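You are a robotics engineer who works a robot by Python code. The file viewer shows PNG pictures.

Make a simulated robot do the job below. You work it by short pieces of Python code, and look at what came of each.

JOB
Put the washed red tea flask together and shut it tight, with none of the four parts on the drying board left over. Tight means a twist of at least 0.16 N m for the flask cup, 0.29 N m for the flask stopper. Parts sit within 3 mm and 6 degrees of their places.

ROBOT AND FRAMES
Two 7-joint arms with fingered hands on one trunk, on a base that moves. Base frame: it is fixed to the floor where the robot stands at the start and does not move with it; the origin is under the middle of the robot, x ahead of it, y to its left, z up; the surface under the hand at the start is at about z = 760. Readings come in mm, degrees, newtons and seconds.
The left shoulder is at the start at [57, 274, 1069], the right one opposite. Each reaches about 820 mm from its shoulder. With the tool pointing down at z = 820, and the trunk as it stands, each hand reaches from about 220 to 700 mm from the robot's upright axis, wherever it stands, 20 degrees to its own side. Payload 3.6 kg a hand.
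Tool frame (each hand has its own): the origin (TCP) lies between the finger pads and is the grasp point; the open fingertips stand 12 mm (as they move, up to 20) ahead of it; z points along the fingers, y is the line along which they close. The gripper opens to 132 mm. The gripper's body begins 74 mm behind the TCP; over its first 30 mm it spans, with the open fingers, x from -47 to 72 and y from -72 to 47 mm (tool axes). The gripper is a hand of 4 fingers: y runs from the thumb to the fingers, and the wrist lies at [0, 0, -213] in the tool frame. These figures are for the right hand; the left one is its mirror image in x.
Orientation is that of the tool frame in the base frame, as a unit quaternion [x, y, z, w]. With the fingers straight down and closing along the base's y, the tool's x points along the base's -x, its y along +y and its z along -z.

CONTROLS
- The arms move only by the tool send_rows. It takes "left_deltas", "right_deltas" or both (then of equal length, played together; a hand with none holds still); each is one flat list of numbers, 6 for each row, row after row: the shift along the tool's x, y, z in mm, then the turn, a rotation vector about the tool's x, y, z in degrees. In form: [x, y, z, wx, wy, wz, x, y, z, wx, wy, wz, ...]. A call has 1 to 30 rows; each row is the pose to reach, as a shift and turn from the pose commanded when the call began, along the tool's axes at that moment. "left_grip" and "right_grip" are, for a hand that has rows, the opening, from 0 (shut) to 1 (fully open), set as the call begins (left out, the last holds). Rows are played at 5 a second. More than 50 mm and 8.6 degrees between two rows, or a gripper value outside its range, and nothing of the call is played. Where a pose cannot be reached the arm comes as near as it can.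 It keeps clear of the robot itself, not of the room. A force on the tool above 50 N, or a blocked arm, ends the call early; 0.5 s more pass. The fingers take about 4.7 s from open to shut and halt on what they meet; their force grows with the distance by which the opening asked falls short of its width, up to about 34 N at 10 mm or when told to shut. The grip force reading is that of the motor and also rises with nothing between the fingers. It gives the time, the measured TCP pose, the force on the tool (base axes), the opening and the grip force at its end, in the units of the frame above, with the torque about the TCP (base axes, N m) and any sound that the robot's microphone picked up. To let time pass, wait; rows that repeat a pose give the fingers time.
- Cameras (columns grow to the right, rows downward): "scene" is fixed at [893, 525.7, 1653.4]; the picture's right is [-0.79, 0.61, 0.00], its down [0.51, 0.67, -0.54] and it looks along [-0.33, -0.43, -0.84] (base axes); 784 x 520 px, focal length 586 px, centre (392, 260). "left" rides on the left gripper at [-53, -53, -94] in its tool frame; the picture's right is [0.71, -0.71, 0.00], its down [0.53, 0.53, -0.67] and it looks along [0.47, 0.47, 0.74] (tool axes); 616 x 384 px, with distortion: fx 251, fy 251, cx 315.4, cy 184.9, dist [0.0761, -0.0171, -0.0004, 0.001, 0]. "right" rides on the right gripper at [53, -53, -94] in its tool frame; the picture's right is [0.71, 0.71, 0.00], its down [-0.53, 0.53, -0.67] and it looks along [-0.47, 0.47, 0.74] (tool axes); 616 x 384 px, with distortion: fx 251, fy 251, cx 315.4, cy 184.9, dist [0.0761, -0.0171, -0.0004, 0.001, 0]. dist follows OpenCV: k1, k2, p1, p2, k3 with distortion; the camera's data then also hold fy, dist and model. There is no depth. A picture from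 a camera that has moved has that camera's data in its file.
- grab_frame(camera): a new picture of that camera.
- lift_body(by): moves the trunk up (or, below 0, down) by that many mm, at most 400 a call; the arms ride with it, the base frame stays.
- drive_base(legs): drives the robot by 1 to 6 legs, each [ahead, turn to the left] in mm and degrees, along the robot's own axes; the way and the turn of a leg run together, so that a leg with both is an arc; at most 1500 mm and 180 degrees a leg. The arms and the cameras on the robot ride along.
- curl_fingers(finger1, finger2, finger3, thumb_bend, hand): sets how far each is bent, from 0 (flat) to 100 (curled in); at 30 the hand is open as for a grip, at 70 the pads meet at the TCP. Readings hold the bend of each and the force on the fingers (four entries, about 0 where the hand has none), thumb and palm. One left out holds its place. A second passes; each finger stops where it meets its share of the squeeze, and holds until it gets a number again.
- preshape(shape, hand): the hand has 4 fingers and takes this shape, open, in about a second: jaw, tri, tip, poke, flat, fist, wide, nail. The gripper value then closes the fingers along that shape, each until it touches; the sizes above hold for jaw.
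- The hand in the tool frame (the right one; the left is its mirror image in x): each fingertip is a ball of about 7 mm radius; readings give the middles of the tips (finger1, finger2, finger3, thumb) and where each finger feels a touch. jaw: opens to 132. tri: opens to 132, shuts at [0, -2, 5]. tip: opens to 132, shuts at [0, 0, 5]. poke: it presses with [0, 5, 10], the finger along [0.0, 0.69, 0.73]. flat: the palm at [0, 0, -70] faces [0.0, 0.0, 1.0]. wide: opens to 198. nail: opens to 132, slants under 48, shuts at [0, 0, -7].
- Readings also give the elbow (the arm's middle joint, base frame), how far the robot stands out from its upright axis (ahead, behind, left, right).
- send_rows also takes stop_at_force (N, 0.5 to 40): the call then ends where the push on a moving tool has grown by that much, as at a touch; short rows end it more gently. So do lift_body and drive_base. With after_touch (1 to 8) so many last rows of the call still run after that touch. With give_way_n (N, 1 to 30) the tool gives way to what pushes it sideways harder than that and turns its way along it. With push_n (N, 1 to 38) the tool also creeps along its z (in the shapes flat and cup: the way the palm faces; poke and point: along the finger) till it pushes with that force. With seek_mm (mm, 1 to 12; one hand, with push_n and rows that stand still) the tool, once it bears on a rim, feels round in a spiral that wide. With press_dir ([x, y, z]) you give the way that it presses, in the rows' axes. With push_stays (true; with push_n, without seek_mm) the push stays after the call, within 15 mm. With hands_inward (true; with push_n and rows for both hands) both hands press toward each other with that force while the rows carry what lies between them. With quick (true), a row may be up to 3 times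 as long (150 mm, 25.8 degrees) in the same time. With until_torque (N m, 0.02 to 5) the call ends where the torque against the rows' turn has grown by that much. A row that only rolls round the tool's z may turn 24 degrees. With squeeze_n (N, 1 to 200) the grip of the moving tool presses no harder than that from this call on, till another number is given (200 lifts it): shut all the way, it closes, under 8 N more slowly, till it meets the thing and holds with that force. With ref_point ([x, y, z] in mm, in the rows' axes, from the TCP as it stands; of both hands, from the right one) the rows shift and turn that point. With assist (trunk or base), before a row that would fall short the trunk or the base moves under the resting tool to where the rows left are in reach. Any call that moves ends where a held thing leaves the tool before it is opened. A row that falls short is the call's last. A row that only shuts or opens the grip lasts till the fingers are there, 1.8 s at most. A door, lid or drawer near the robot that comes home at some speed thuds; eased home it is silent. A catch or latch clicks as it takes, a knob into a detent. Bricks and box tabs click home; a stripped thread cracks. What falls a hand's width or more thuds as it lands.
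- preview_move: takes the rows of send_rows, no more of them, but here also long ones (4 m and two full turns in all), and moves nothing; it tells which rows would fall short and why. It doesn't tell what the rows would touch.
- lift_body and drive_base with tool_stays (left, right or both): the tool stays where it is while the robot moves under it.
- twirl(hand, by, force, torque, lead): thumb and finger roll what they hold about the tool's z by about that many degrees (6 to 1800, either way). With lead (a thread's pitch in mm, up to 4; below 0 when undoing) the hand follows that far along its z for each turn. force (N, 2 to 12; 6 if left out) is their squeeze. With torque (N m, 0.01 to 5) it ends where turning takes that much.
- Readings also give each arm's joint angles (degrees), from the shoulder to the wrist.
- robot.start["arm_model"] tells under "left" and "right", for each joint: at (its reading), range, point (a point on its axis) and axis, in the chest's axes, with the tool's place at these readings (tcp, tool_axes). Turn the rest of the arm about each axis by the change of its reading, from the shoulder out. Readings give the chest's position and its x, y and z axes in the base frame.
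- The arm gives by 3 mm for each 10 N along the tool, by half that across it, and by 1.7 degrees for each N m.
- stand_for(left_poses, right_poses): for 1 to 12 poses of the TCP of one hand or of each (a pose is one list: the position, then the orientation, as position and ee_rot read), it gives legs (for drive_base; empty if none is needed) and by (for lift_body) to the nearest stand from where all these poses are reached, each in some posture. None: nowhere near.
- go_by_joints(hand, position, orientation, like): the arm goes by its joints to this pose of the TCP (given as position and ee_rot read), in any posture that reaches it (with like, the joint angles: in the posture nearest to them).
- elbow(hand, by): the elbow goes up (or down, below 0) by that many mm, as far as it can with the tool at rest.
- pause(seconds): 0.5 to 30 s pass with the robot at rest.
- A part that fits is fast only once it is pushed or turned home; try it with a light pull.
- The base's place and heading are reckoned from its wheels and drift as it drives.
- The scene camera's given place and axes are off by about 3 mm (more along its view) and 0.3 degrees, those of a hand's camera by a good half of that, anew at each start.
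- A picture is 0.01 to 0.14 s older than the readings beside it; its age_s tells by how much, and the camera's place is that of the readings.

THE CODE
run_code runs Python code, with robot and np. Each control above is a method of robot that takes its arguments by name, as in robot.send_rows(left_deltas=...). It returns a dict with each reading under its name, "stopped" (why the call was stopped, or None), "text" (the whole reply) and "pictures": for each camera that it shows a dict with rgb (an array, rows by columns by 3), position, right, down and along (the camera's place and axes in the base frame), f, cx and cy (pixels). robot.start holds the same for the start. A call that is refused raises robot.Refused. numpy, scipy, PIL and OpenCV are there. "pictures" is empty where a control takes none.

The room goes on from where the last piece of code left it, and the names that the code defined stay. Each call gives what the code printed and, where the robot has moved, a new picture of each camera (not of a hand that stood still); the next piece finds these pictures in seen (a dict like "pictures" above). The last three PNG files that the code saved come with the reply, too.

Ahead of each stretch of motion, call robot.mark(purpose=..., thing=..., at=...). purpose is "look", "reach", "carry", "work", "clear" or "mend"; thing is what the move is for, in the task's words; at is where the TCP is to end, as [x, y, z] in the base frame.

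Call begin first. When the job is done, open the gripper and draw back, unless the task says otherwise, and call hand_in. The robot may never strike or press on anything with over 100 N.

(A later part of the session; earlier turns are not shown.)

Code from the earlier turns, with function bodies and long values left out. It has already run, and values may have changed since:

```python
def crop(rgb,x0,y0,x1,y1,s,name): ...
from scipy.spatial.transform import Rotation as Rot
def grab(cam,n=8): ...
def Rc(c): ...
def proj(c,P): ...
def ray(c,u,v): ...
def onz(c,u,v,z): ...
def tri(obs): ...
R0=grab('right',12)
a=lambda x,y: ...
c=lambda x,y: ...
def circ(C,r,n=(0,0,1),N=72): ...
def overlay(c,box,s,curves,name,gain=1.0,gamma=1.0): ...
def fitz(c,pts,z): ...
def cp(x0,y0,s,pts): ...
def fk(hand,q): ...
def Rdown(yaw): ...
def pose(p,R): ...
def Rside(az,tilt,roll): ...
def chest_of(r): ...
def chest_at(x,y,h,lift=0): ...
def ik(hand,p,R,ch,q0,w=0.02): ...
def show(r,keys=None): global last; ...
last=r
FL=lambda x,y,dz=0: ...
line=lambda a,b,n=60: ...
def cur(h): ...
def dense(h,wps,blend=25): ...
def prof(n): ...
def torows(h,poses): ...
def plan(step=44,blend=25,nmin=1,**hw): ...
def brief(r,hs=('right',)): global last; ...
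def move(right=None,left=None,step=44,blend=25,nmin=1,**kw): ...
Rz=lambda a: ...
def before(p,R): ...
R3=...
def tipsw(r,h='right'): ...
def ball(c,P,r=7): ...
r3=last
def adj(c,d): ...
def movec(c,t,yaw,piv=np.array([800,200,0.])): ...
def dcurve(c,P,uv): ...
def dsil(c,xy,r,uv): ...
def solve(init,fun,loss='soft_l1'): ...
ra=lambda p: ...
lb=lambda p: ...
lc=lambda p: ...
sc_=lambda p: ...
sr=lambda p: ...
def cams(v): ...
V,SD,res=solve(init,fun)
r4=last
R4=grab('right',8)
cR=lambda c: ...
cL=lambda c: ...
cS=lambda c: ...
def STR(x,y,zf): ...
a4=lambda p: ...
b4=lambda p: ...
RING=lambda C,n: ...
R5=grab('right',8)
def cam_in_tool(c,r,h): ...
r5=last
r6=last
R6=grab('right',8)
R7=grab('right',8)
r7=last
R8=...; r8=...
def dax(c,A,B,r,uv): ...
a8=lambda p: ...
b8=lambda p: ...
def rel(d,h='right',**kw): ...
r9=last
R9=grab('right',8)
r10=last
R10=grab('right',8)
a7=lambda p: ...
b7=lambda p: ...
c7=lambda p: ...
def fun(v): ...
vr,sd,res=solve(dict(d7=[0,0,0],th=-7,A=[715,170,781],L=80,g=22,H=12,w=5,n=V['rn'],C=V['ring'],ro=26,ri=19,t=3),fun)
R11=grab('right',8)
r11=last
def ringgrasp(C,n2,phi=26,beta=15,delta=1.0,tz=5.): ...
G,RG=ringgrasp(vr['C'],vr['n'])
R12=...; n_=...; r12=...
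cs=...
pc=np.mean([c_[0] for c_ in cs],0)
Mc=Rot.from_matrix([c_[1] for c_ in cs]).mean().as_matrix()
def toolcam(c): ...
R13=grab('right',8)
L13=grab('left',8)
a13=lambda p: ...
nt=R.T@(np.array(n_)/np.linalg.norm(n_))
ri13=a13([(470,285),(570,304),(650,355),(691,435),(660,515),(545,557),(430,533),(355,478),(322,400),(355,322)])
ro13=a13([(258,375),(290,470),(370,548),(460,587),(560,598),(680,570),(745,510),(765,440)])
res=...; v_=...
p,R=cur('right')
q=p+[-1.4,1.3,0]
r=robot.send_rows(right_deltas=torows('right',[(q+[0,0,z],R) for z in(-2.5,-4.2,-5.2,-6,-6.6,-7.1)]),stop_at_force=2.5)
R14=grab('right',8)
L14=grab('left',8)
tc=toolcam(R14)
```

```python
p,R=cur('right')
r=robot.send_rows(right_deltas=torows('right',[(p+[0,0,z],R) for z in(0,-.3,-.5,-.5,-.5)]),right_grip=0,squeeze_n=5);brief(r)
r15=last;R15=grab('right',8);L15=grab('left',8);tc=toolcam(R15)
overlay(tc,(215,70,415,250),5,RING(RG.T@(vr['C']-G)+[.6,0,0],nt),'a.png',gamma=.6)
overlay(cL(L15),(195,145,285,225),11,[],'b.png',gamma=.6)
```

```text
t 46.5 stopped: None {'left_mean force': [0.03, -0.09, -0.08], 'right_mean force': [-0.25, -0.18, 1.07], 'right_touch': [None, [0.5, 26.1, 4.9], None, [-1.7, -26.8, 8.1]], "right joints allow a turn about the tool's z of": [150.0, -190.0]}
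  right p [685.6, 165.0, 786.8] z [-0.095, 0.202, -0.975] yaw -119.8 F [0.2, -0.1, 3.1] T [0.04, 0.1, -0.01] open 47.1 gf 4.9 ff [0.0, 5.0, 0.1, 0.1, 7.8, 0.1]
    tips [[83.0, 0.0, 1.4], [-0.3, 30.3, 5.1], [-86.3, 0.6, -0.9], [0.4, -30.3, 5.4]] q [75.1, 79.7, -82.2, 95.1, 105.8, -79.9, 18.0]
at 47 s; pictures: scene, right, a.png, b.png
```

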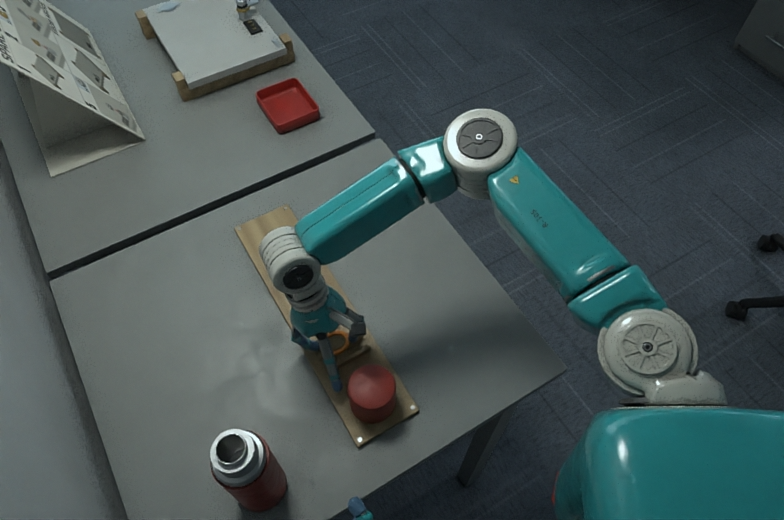

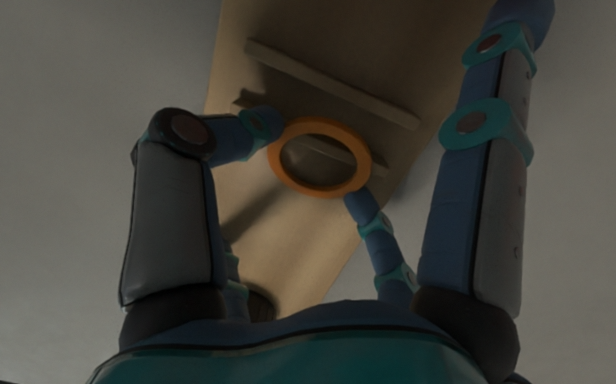

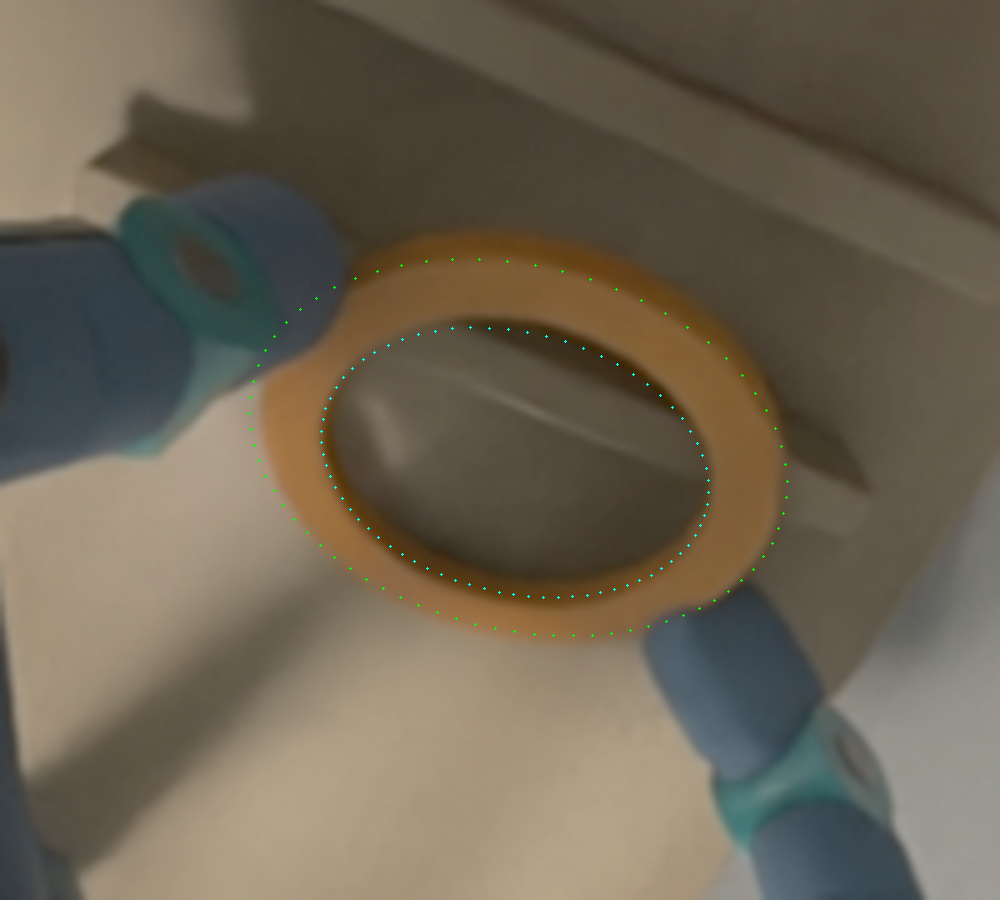

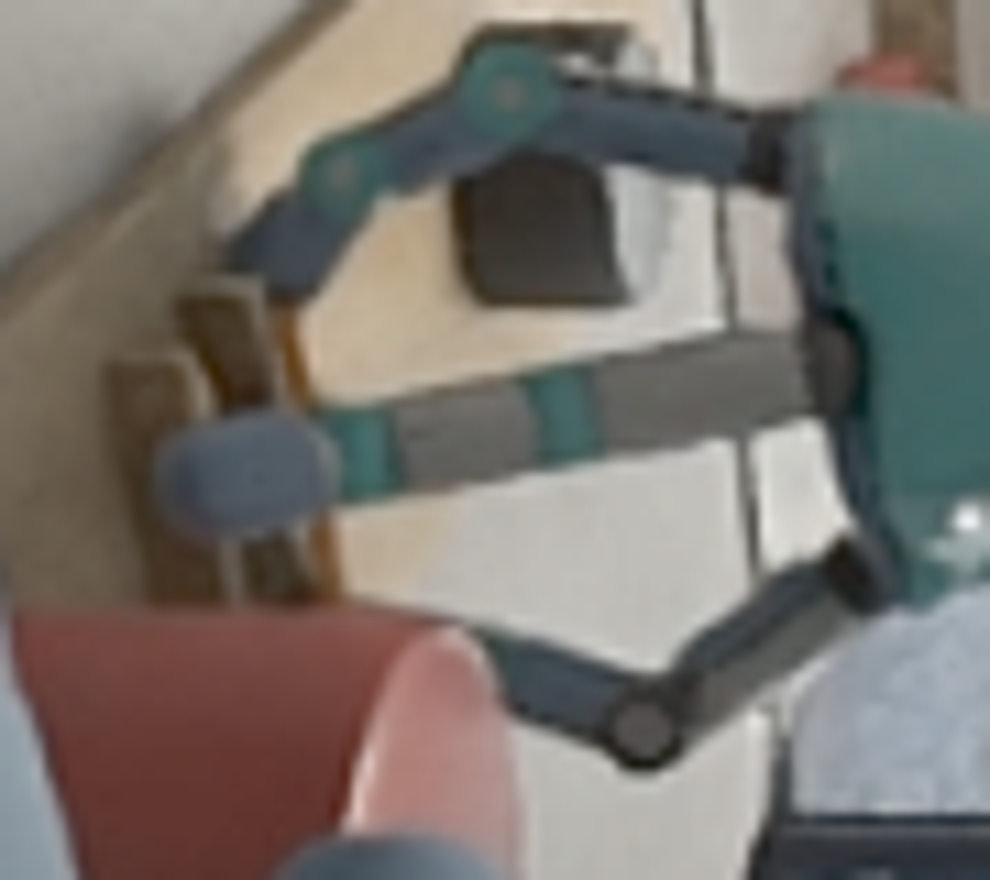

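```python
robot.mark(purpose='carry',thing='seal ring',at=[897,274,957])
r=rel([0,0,20],step=8)
r16=last;R16=grab('right',8);L16=grab('left',8);tc=toolcam(R16)
overlay(tc,(215,70,415,250),5,RING(RG.T@(vr['C']-G)+[.6,0,0],nt),'a.png',gamma=.6)
overlay(cL(L16),(195,145,285,225),11,[],'b.png',gamma=.6)
```

```text
t 47.5 stopped: stopped in row 4 (right hand): the held thing left the tool; the commanded pose is now the measured one {"right joints allow a turn about the tool's z of": [150.0, -190.0], 'stopped in row 4 (right hand)': 'the held thing left the tool; the commanded pose is now the measured one'}
  right p [686.0, 164.2, 804.7] z [-0.095, 0.202, -0.975] yaw -119.9 F [-0.1, 0.4, -0.4] T [0.01, -0.02, -0.03] open 32.9 gf 0.0 ff [0.0, 0.0, 0.0, 0.1, 0.0, 0.0]
    tips [[90.0, -0.5, -4.0], [0.2, 21.9, 5.7], [-90.1, 0.4, -3.3], [0.1, -23.6, 4.7]] q [76.4, 80.9, -81.2, 95.8, 106.7, -81.9, 18.4]
at 48 s; pictures: scene, right, a.png, b.png
```

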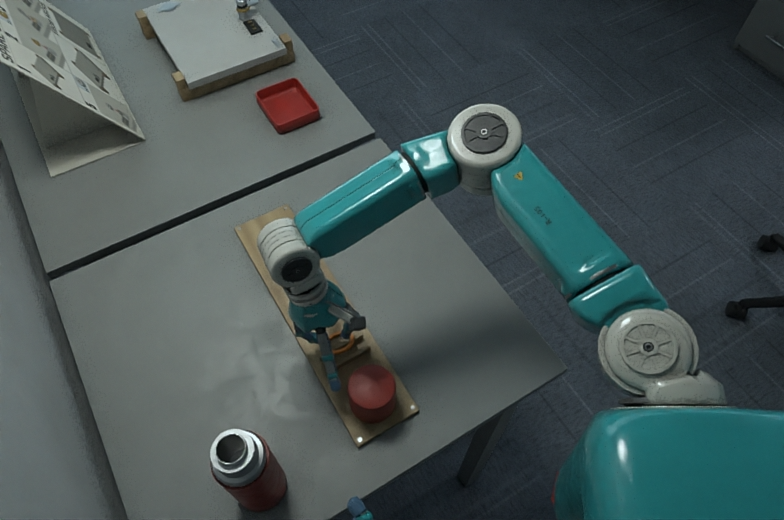

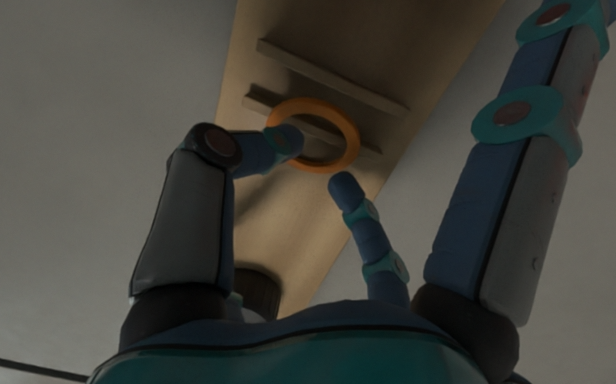

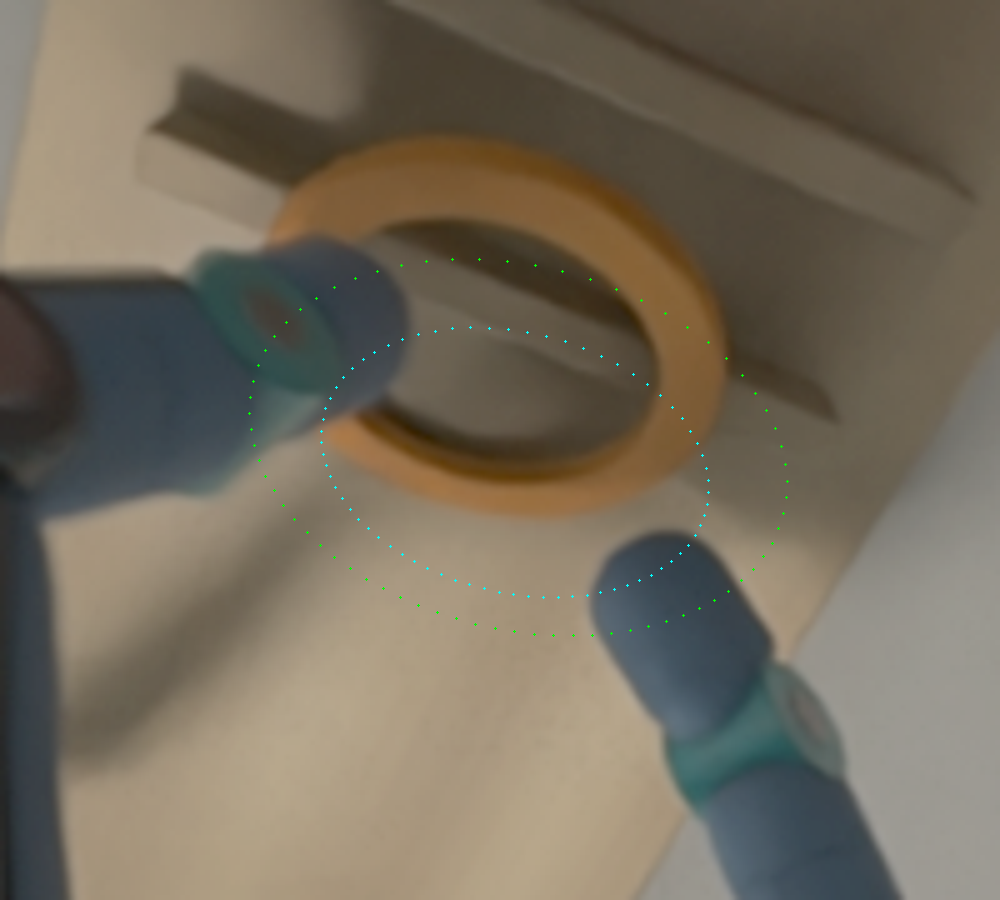

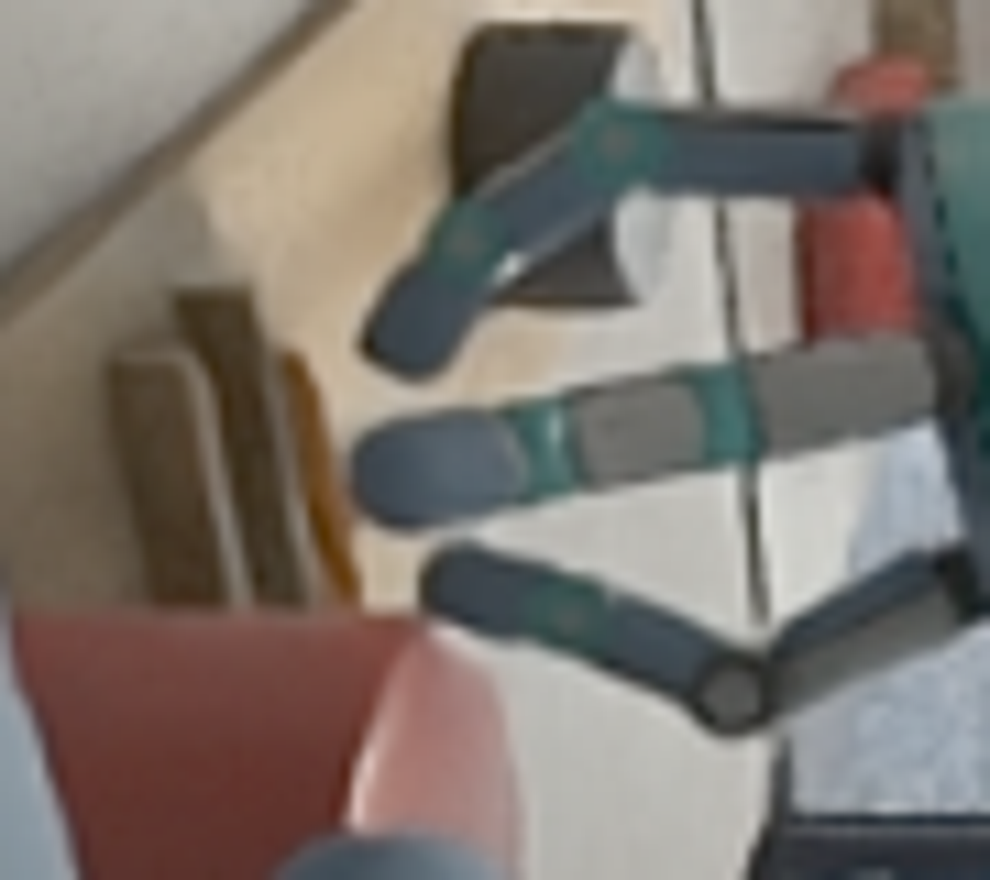

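```python
print([ (x['right_bend'],x['right_opening']) for x in (r3,r4,r7,r12,r15,r16)])
S16=grab('scene',10)
e_=np.array([np.cos(np.radians(vr['th'])),np.sin(np.radians(vr['th'])),0]);m_=np.array([-e_[1],e_[0],0])
RP=lambda a,b,h=12.4:vr['A']+a*e_+b*m_+[0,0,h-12.4]
toRail=lambda P:np.array([(P-vr['A'])@e_,(P-vr['A'])@m_,P[2]-vr['A'][2]+12.4])
def fun(v):
    c=adj(cR(R16),[*v['d'],0,0,0]);n=np.array([*v['n'],1]);n/=np.linalg.norm(n);C=v['C']
    s=np.array([0,0,1])-n*n[2];s/=np.linalg.norm(s)
    return [v['d']*.4,proj(c,[RP(-80.3,0),RP(-80.3,0,0),RP(0,0),RP(0,26.1)])-a13([(150,130),(182,66),(838,422),(977,200)]),
      dcurve(c,circ(C,18.9,n),a13([(380,230),(450,220),(530,237),(610,285),(655,345),(660,400),(620,458),(530,482),(440,467),(370,425)])),
      dcurve(c,circ(C,25.8,n),a13([(370,470),(450,505),(540,518),(630,497),(700,445),(728,360),(275,225)])),
      dcurve(c,circ(C-n*v['t'],25.8,n),a13([(370,148),(450,133),(540,152),(630,200)])),
      [2*(toRail(C-n*v['t']-25.8*s)[2]),2*((RP(-40,-6)-C)@n+v['t'])]]
v16,sd,res=solve(dict(d=[0,0,0],n=vr['n'],C=vr['C']+[-5,0,0],t=3.5),fun);print(v16,res.fun.round(1))
n16=np.array([*v16['n'],1]);n16/=np.linalg.norm(n16);M16=v16['C']-n16*v16['t']/2
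print('mid centre in rail frame',toRail(M16),'tilt',np.degrees(np.arccos(n16[2])),np.degrees(np.arctan2(-n16[1],-n16[0])))
overlay(cS(S16),(295,310,375,385),12,RING(v16['C'],n16),'a.png',gamma=.6)
overlay(cL(L16),(195,145,285,225),11,RING(v16['C'],n16)[:1]+[ball(L16,t) for t in tipsw(last)],'b.png',gamma=.6)
```

```text
[([43.0, 43.0, 43.0, 44.0], 87.7), ([56.0, 56.0, 56.0, 56.0], 45.1), ([60.0, 58.0, 59.0, 59.0], 35.2), ([9.0, 51.0, 11.0, 52.0], 61.0), ([18.0, 56.0, 16.0, 56.0], 47.1), ([12.0, 61.0, 11.0, 60.0], 32.9)]
{'d': array([ 0.67,  0.97, -2.88]), 'n': array([-0.08, -0.5 ]), 'C': array([680.85, 169.26, 783.05]), 't': np.float64(3.422775049190471)} [ 0.3  0.4 -1.2 -0.7 -0.4 -0.6  8.3  1.3 -0.   0.3 -0.2  0.7  0.1 -0.3
 -0.2  0.7  1.   0.9  0.3  0.4  0.2  0.1  0.1  0.  -0.9 -0.6  1.1  0.6
  0.   0.6 -0.4 -1.   0.3 -0.1]
mid centre in rail frame [-39.75  -7.94  13.38] tilt 26.922017837712218 81.40690524396173
at 48 s; pictures: a.png, b.png
```

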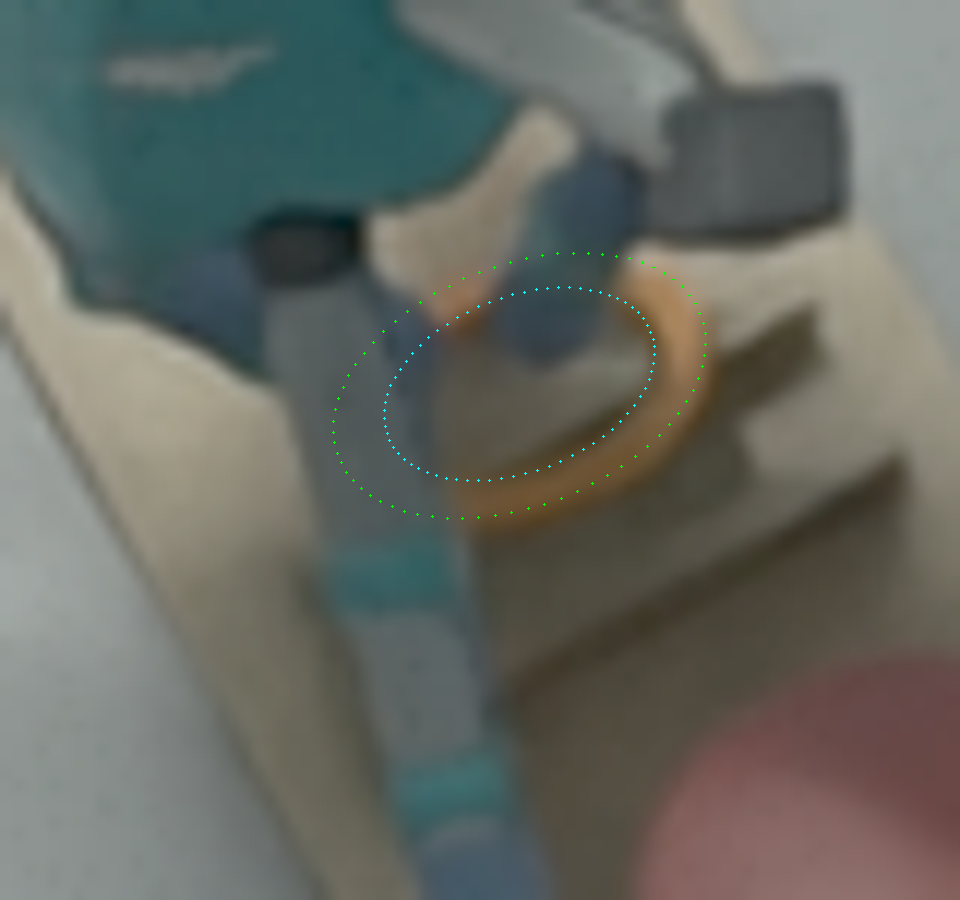

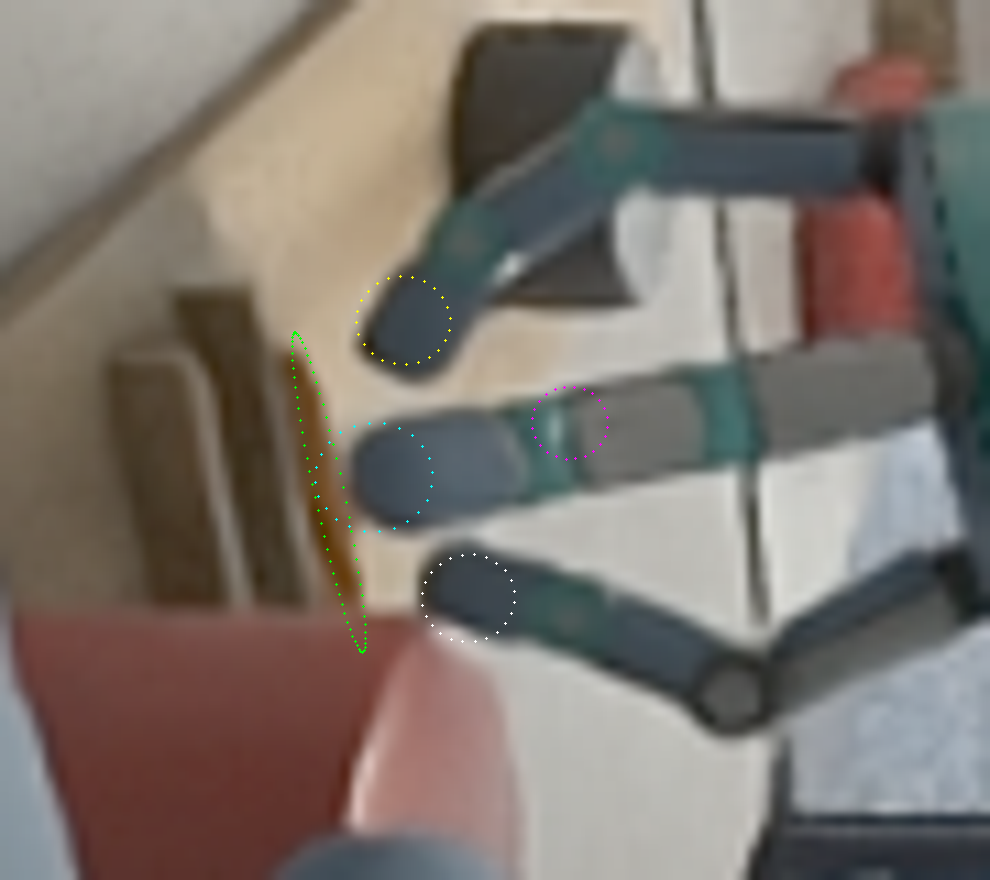

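```python
G2,RG2=ringgrasp(v16['C'],v16['n'],phi=20,beta=20,delta=0.0,tz=5.4)
T=np.array([[50,0,5],[0,33,5.4],[-90,0,-4],[0,-33,5.4],[70,0,-33]])@RG2.T+G2
print(G2,RG2,[toRail(t).round(1).tolist() for t in T])
robot.mark(purpose='mend',thing='seal ring',at=[float(x) for x in G2])
r=robot.curl_fingers(finger1=44,finger2=52,thumb_bend=52,hand='right');brief(r);print(r['right_bend'])
r=move(right=[(G2+[0,0,5],RG2)],step=16,nmin=4,squeeze_n=2)
r17=last;R17=grab('right',8);L17=grab('left',8);tc=toolcam(R17);nt=RG2.T@n16
overlay(tc,(215,70,415,250),5,RING(RG2.T@(v16['C']-G2-[0,0,5])+[.6,0,0],nt),'a.png',gamma=.6)
overlay(cL(L17),(195,145,285,225),11,[ball(L17,t) for t in tipsw(last)],'b.png',gamma=.6)
```

```text
[681.46 169.12 786.98] [[ 0.46  0.88 -0.09]
 [ 0.88 -0.44  0.15]
 [ 0.09 -0.15 -0.98]] [[-22.8, 38.8, 18.7], [-8.9, -18.6, 8.4], [-69.0, -93.6, 14.2], [-70.6, 2.6, 18.6], [-11.7, 52.1, 57.9]]
t 49.8 stopped: None {'left_mean force': [0.05, -0.08, 0.06], 'right_mean force': [0.09, -0.05, -0.18]}
  right p [686.0, 164.3, 804.4] z [-0.095, 0.202, -0.975] yaw -119.8 F [-0.5, -0.4, 0.4] T [0.01, 0.01, 0.03] open 69.3 gf 0.0 ff [0.1, 0.0, 0.0, 0.1, 0.0, 0.0]
    tips [[83.4, -0.2, 0.5], [0.5, 12.7, 6.6], [-95.4, 0.0, -8.0], [-0.6, -15.5, 4.8]] q [76.4, 80.9, -81.2, 95.8, 106.7, -81.9, 18.4]
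[20.0, 66.0, 6.0, 65.0]
t 51.1 stopped: None {'right_touch': [None, [1.3, 18.9, 6.5], None, [4.4, -18.6, 10.9]], "right joints allow a turn about the tool's z of": [150.0, -190.0]}
  right p [681.2, 170.0, 793.2] z [-0.092, 0.154, -0.984] yaw -116.6 F [-0.2, -1.6, 1.9] T [-0.01, -0.01, -0.01] open 63.9 gf 2.1 ff [0.0, 1.6, 0.1, 0.1, 1.7, 0.0]
    tips [[77.2, 0.3, 3.6], [-0.3, 12.2, 4.3], [-95.4, 0.0, -8.0], [0.5, -16.9, 4.4]] q [75.3, 81.8, -81.6, 99.7, 103.0, -79.3, 18.0]
at 51 s; pictures: scene, right, a.png, b.png
```

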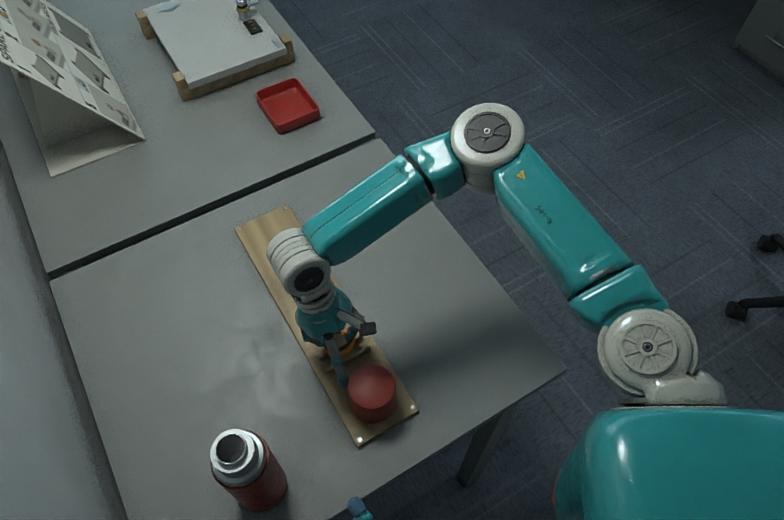

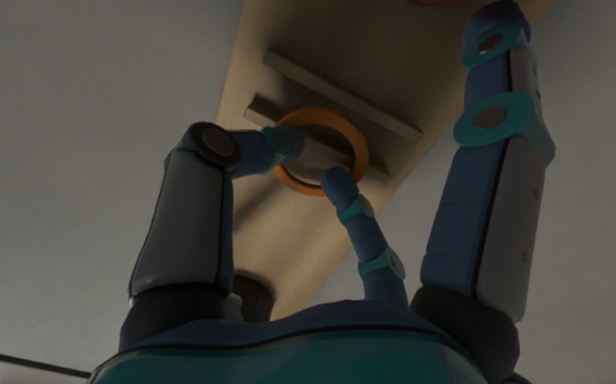

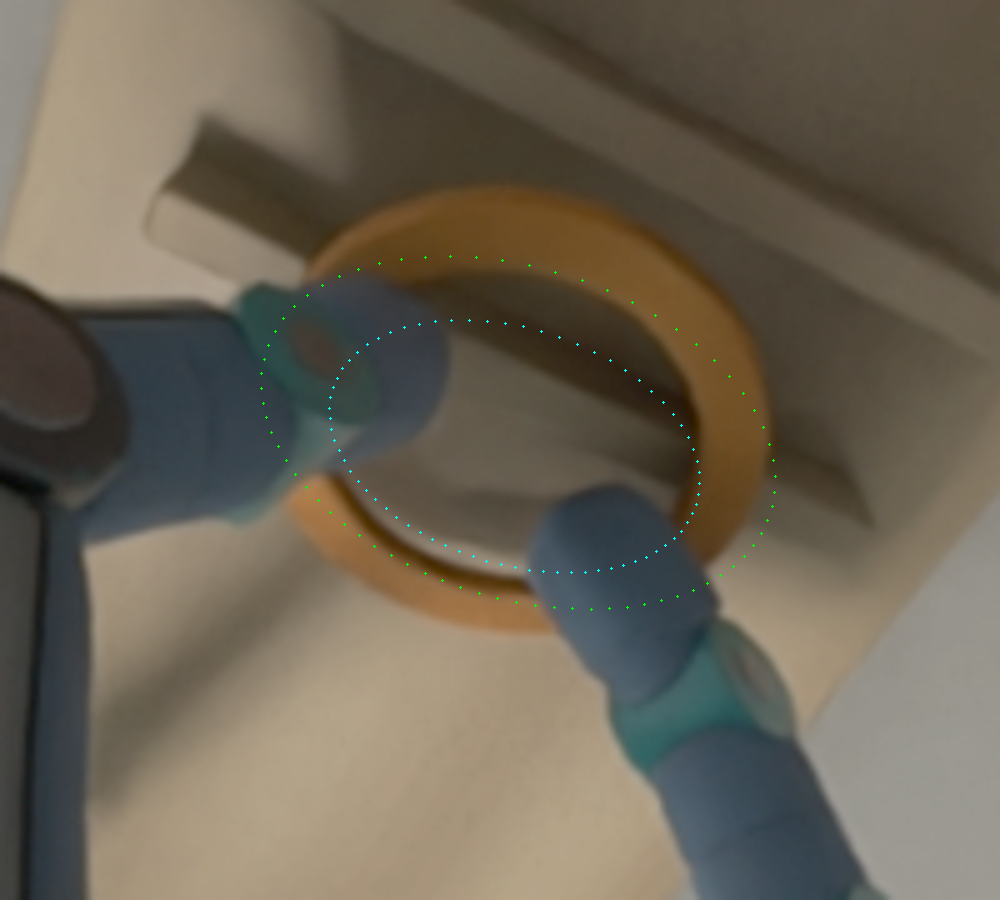

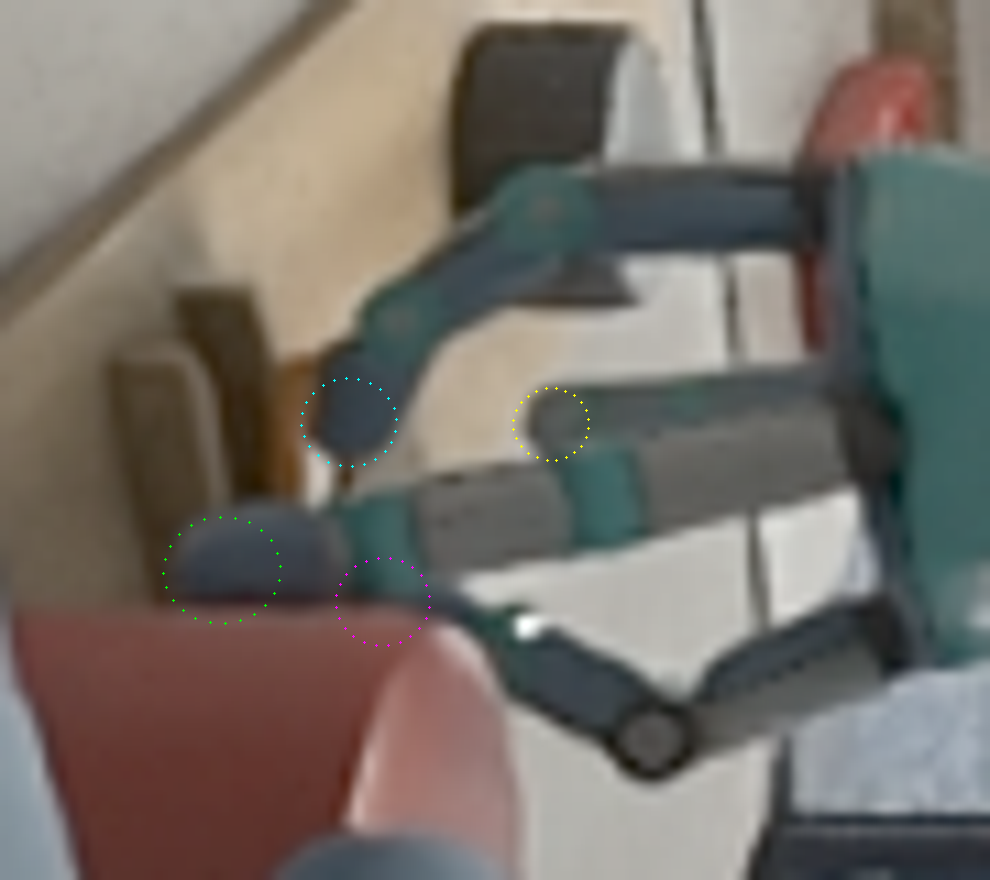

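```python
def fun(v):
    c=adj(cR(R17),[*v['d'],0,0,0]);n=np.array([*v['n'],1]);n/=np.linalg.norm(n);C=v['C']
    return [v['d']*.4,proj(c,[RP(-80.3,0),RP(-80.3,0,0),RP(0,0)])-a13([(162,187),(205,118),(875,525)]),
      dcurve(c,circ(C,18.9,n),a13([(430,285),(500,270),(580,284),(650,328),(690,385),(700,440),(680,505),(520,596),(440,580),(370,540),(330,485)])),
      dcurve(c,circ(C,25.8,n),a13([(290,510),(345,572),(430,617),(520,633),(725,555),(760,495),(772,425)])),
      dcurve(c,circ(C-n*3.5,25.8,n),a13([(410,202),(500,184),(590,200)])),
      [((RP(-40,-5)-C)@n+3.5)]]
v17,sd,res=solve(dict(d=[0,0,0],n=[0,0],C=v16['C']),fun);print(v17,res.fun.round(1),toRail(v17['C']))
print([toRail(t).round(1).tolist() for t in tipsw(last)],toRail(V['cup']),last['right_bend'])
p,R=cur('right');print([toRail(p+R@t).round(1) for t in last['right_touch'] if t is not None])
S17=grab('scene',10)
overlay(cS(S17),(295,310,405,430),8,RING(v17['C'],[*v17['n'],1])+[circ(V['cup'],34.3)],'a.png',gamma=.6)
```

```text
{'d': array([-0.79,  1.  , -2.76]), 'n': array([ 0.  , -0.12]), 'C': array([680.88, 170.04, 784.19])} [-0.3  0.4 -1.1  0.  -0.9 -1.9  6.5  1.2 -0.1  0.2  0.5  0.4  0.2  0.3
  0.1 -0.5  1.   0.9  1.7  2.  -0.4 -0.6 -0.9 -1.   0.4  0.3  0.3 -0.2
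 -0.  -0.8 -0.5] [-39.83  -7.93  16.04]
[[-13.6, 64.8, 28.8], [-28.7, -11.5, 18.9], [-70.8, -98.4, 23.8], [-55.6, -1.4, 23.3]] [-40.27 100.53  63.25] [26.0, 67.0, 6.0, 62.0]
[array([-22.1, -11.9,  15.9]), array([-56.6,   3.7,  17.6])]
at 51 s; pictures: a.png
```

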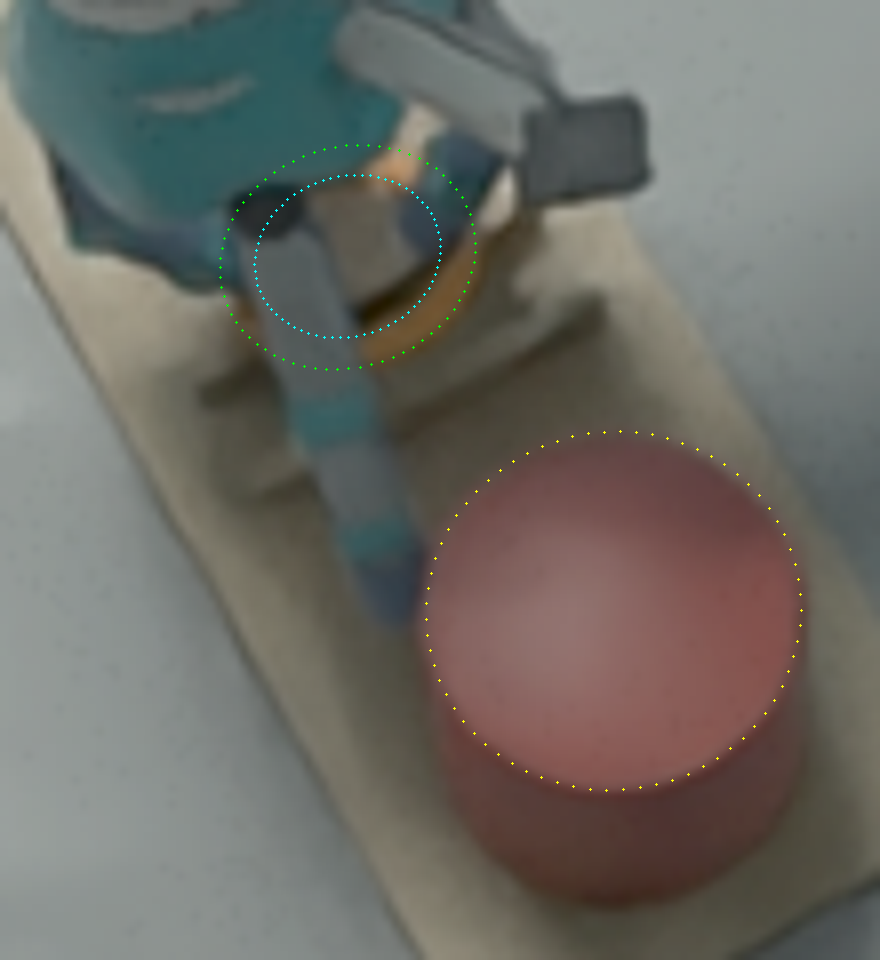

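```python
p,R=cur('right');d=18.5*e_+15*m_
Rn=R@Rot.from_euler('x',-5,degrees=True).as_matrix();print(R[:,1],Rn[:,1])
assert abs(Rn[2,1])<abs(R[2,1])
robot.mark(purpose='mend',thing='seal ring',at=[float(x) for x in p+d])
r=move(right=[(p+d*.2,Rn),(p+d+[0,0,-.3],Rn)],step=9,stop_at_force=6)
r18=last;R18=grab('right',8);L18=grab('left',8)
overlay(R18,(215,70,415,250),5,[],'a.png',gamma=.6)
overlay(cL(L18),(185,135,275,215),11,[],'b.png',gamma=.6)
```

```text
[ 0.88 -0.44 -0.15] [ 0.89 -0.45 -0.07]
t 53.4 stopped: stopped in row 8 (right hand): the held thing left the tool; the commanded pose is now the measured one {'right_touch': [None, None, None, [5.1, -23.3, 11.1]], "right joints allow a turn about the tool's z of": [150.0, -190.0], 'stopped in row 8 (right hand)': 'the held thing left the tool; the commanded pose is now the measured one'}
  right p [700.9, 181.2, 792.5] z [-0.02, 0.114, -0.993] yaw -117.3 F [0.2, -0.9, 1.4] T [-0.04, 0.0, 0.02] open 62.8 gf 0.2 ff [0.1, 0.2, 0.0, 0.0, 0.5, 0.0]
    tips [[75.3, -0.1, 5.1], [-0.6, 11.1, 0.6], [-95.4, 0.0, -8.0], [-1.1, -21.0, 3.3]] q [75.0, 81.7, -80.4, 103.9, 100.3, -74.9, 22.9]
at 53 s; pictures: scene, right, a.png, b.png
```

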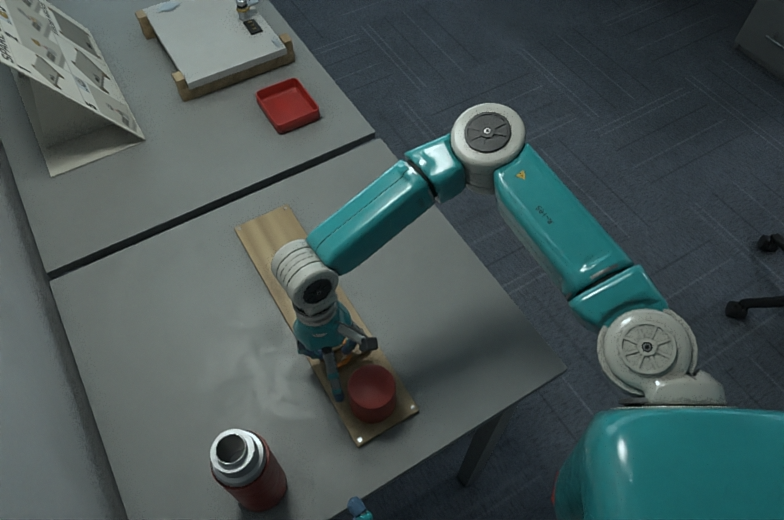

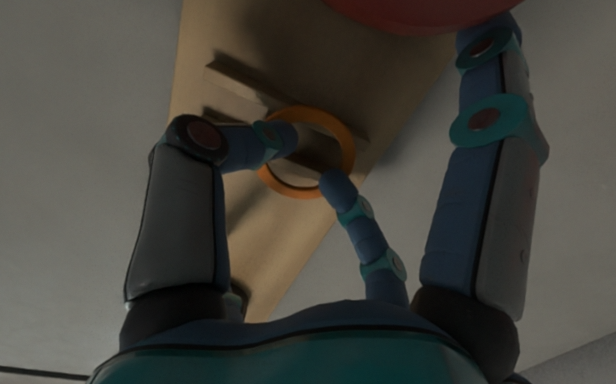

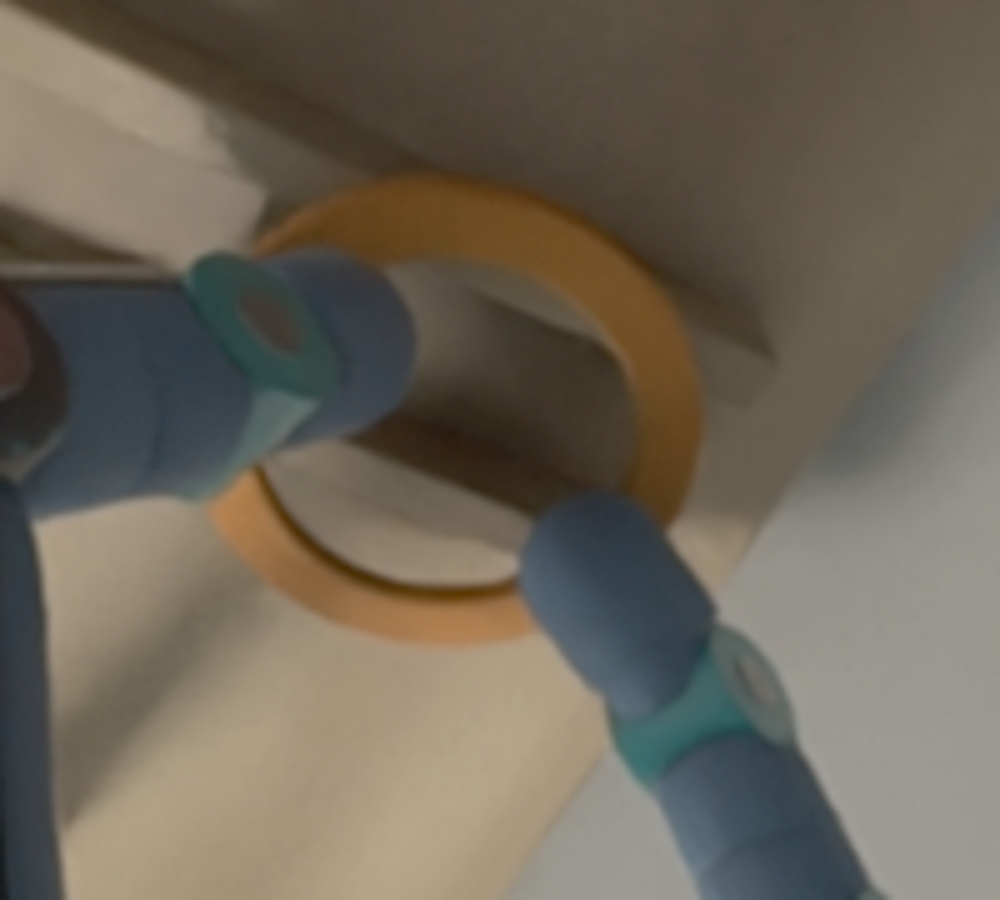

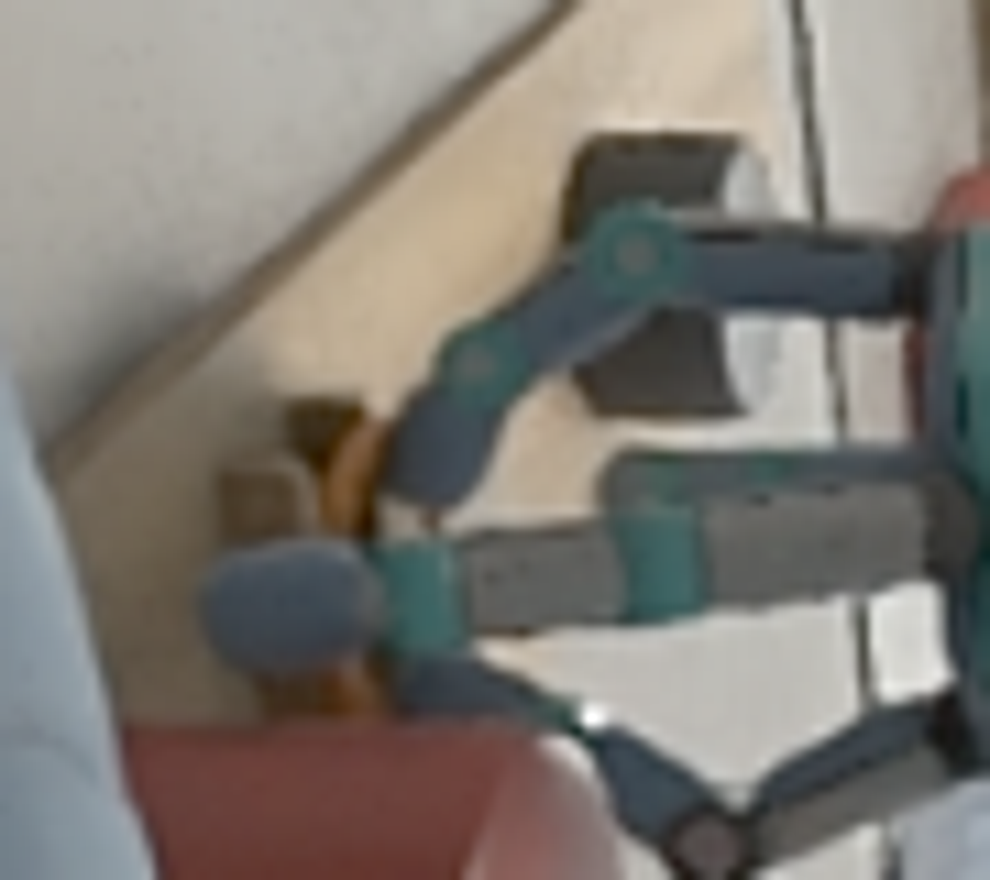

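```python
p,R=cur('right')
robot.mark(purpose='mend',thing='seal ring',at=[float(x) for x in p+[0,0,22]])
r=move(right=[(p+[0,0,10],None),(p+[-1,1,22],Rdown(-117))],step=14)
r=robot.preshape(shape='jaw',hand='right');brief(r)
r19=last;R19=grab('right',8);L19=grab('left',8)
overlay(cR(R19),(185,20,415,200),5,[line(RP(0,b),RP(-80.3,b),30) for b in(-6,0,20.1,26.1)],'a.png',gamma=.6)
overlay(cL(L19),(185,135,275,215),11,[],'b.png',gamma=.6)
```

```text
t 55.1 stopped: None {"right joints allow a turn about the tool's z of": [140.0, -200.0]}
  right p [700.8, 183.5, 814.6] z [0.0, 0.0, -1.0] yaw -117.1 F [0.1, -1.0, -0.4] T [-0.02, -0.04, 0.0] open 66.7 gf 0.0 ff [0.0, 0.0, 0.0, 0.1, 0.0, 0.0]
    tips [[75.3, -0.1, 5.1], [-0.3, 17.7, 2.8], [-95.4, 0.0, -8.0], [0.2, -32.6, 4.9]] q [77.2, 84.5, -79.6, 110.9, 94.3, -75.4, 29.2]
t 56.0 stopped: None {}
  right p [700.7, 183.3, 814.4] z [-0.001, 0.002, -1.0] yaw -117.1 F [-1.3, -0.4, 0.0] T [-0.01, 0.0, -0.04] open 126.5 gf 0.1 ff [0.1, 0.0, 0.0, 0.0, 0.1, 0.0]
    tips [[72.8, -0.4, 4.7], [-0.5, 70.7, 5.8], [-71.5, -0.2, 6.9], [0.8, -70.7, 5.4]] q [77.2, 84.5, -79.6, 110.9, 94.4, -75.4, 29.1]
at 56 s; pictures: scene, right, a.png, b.png
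```

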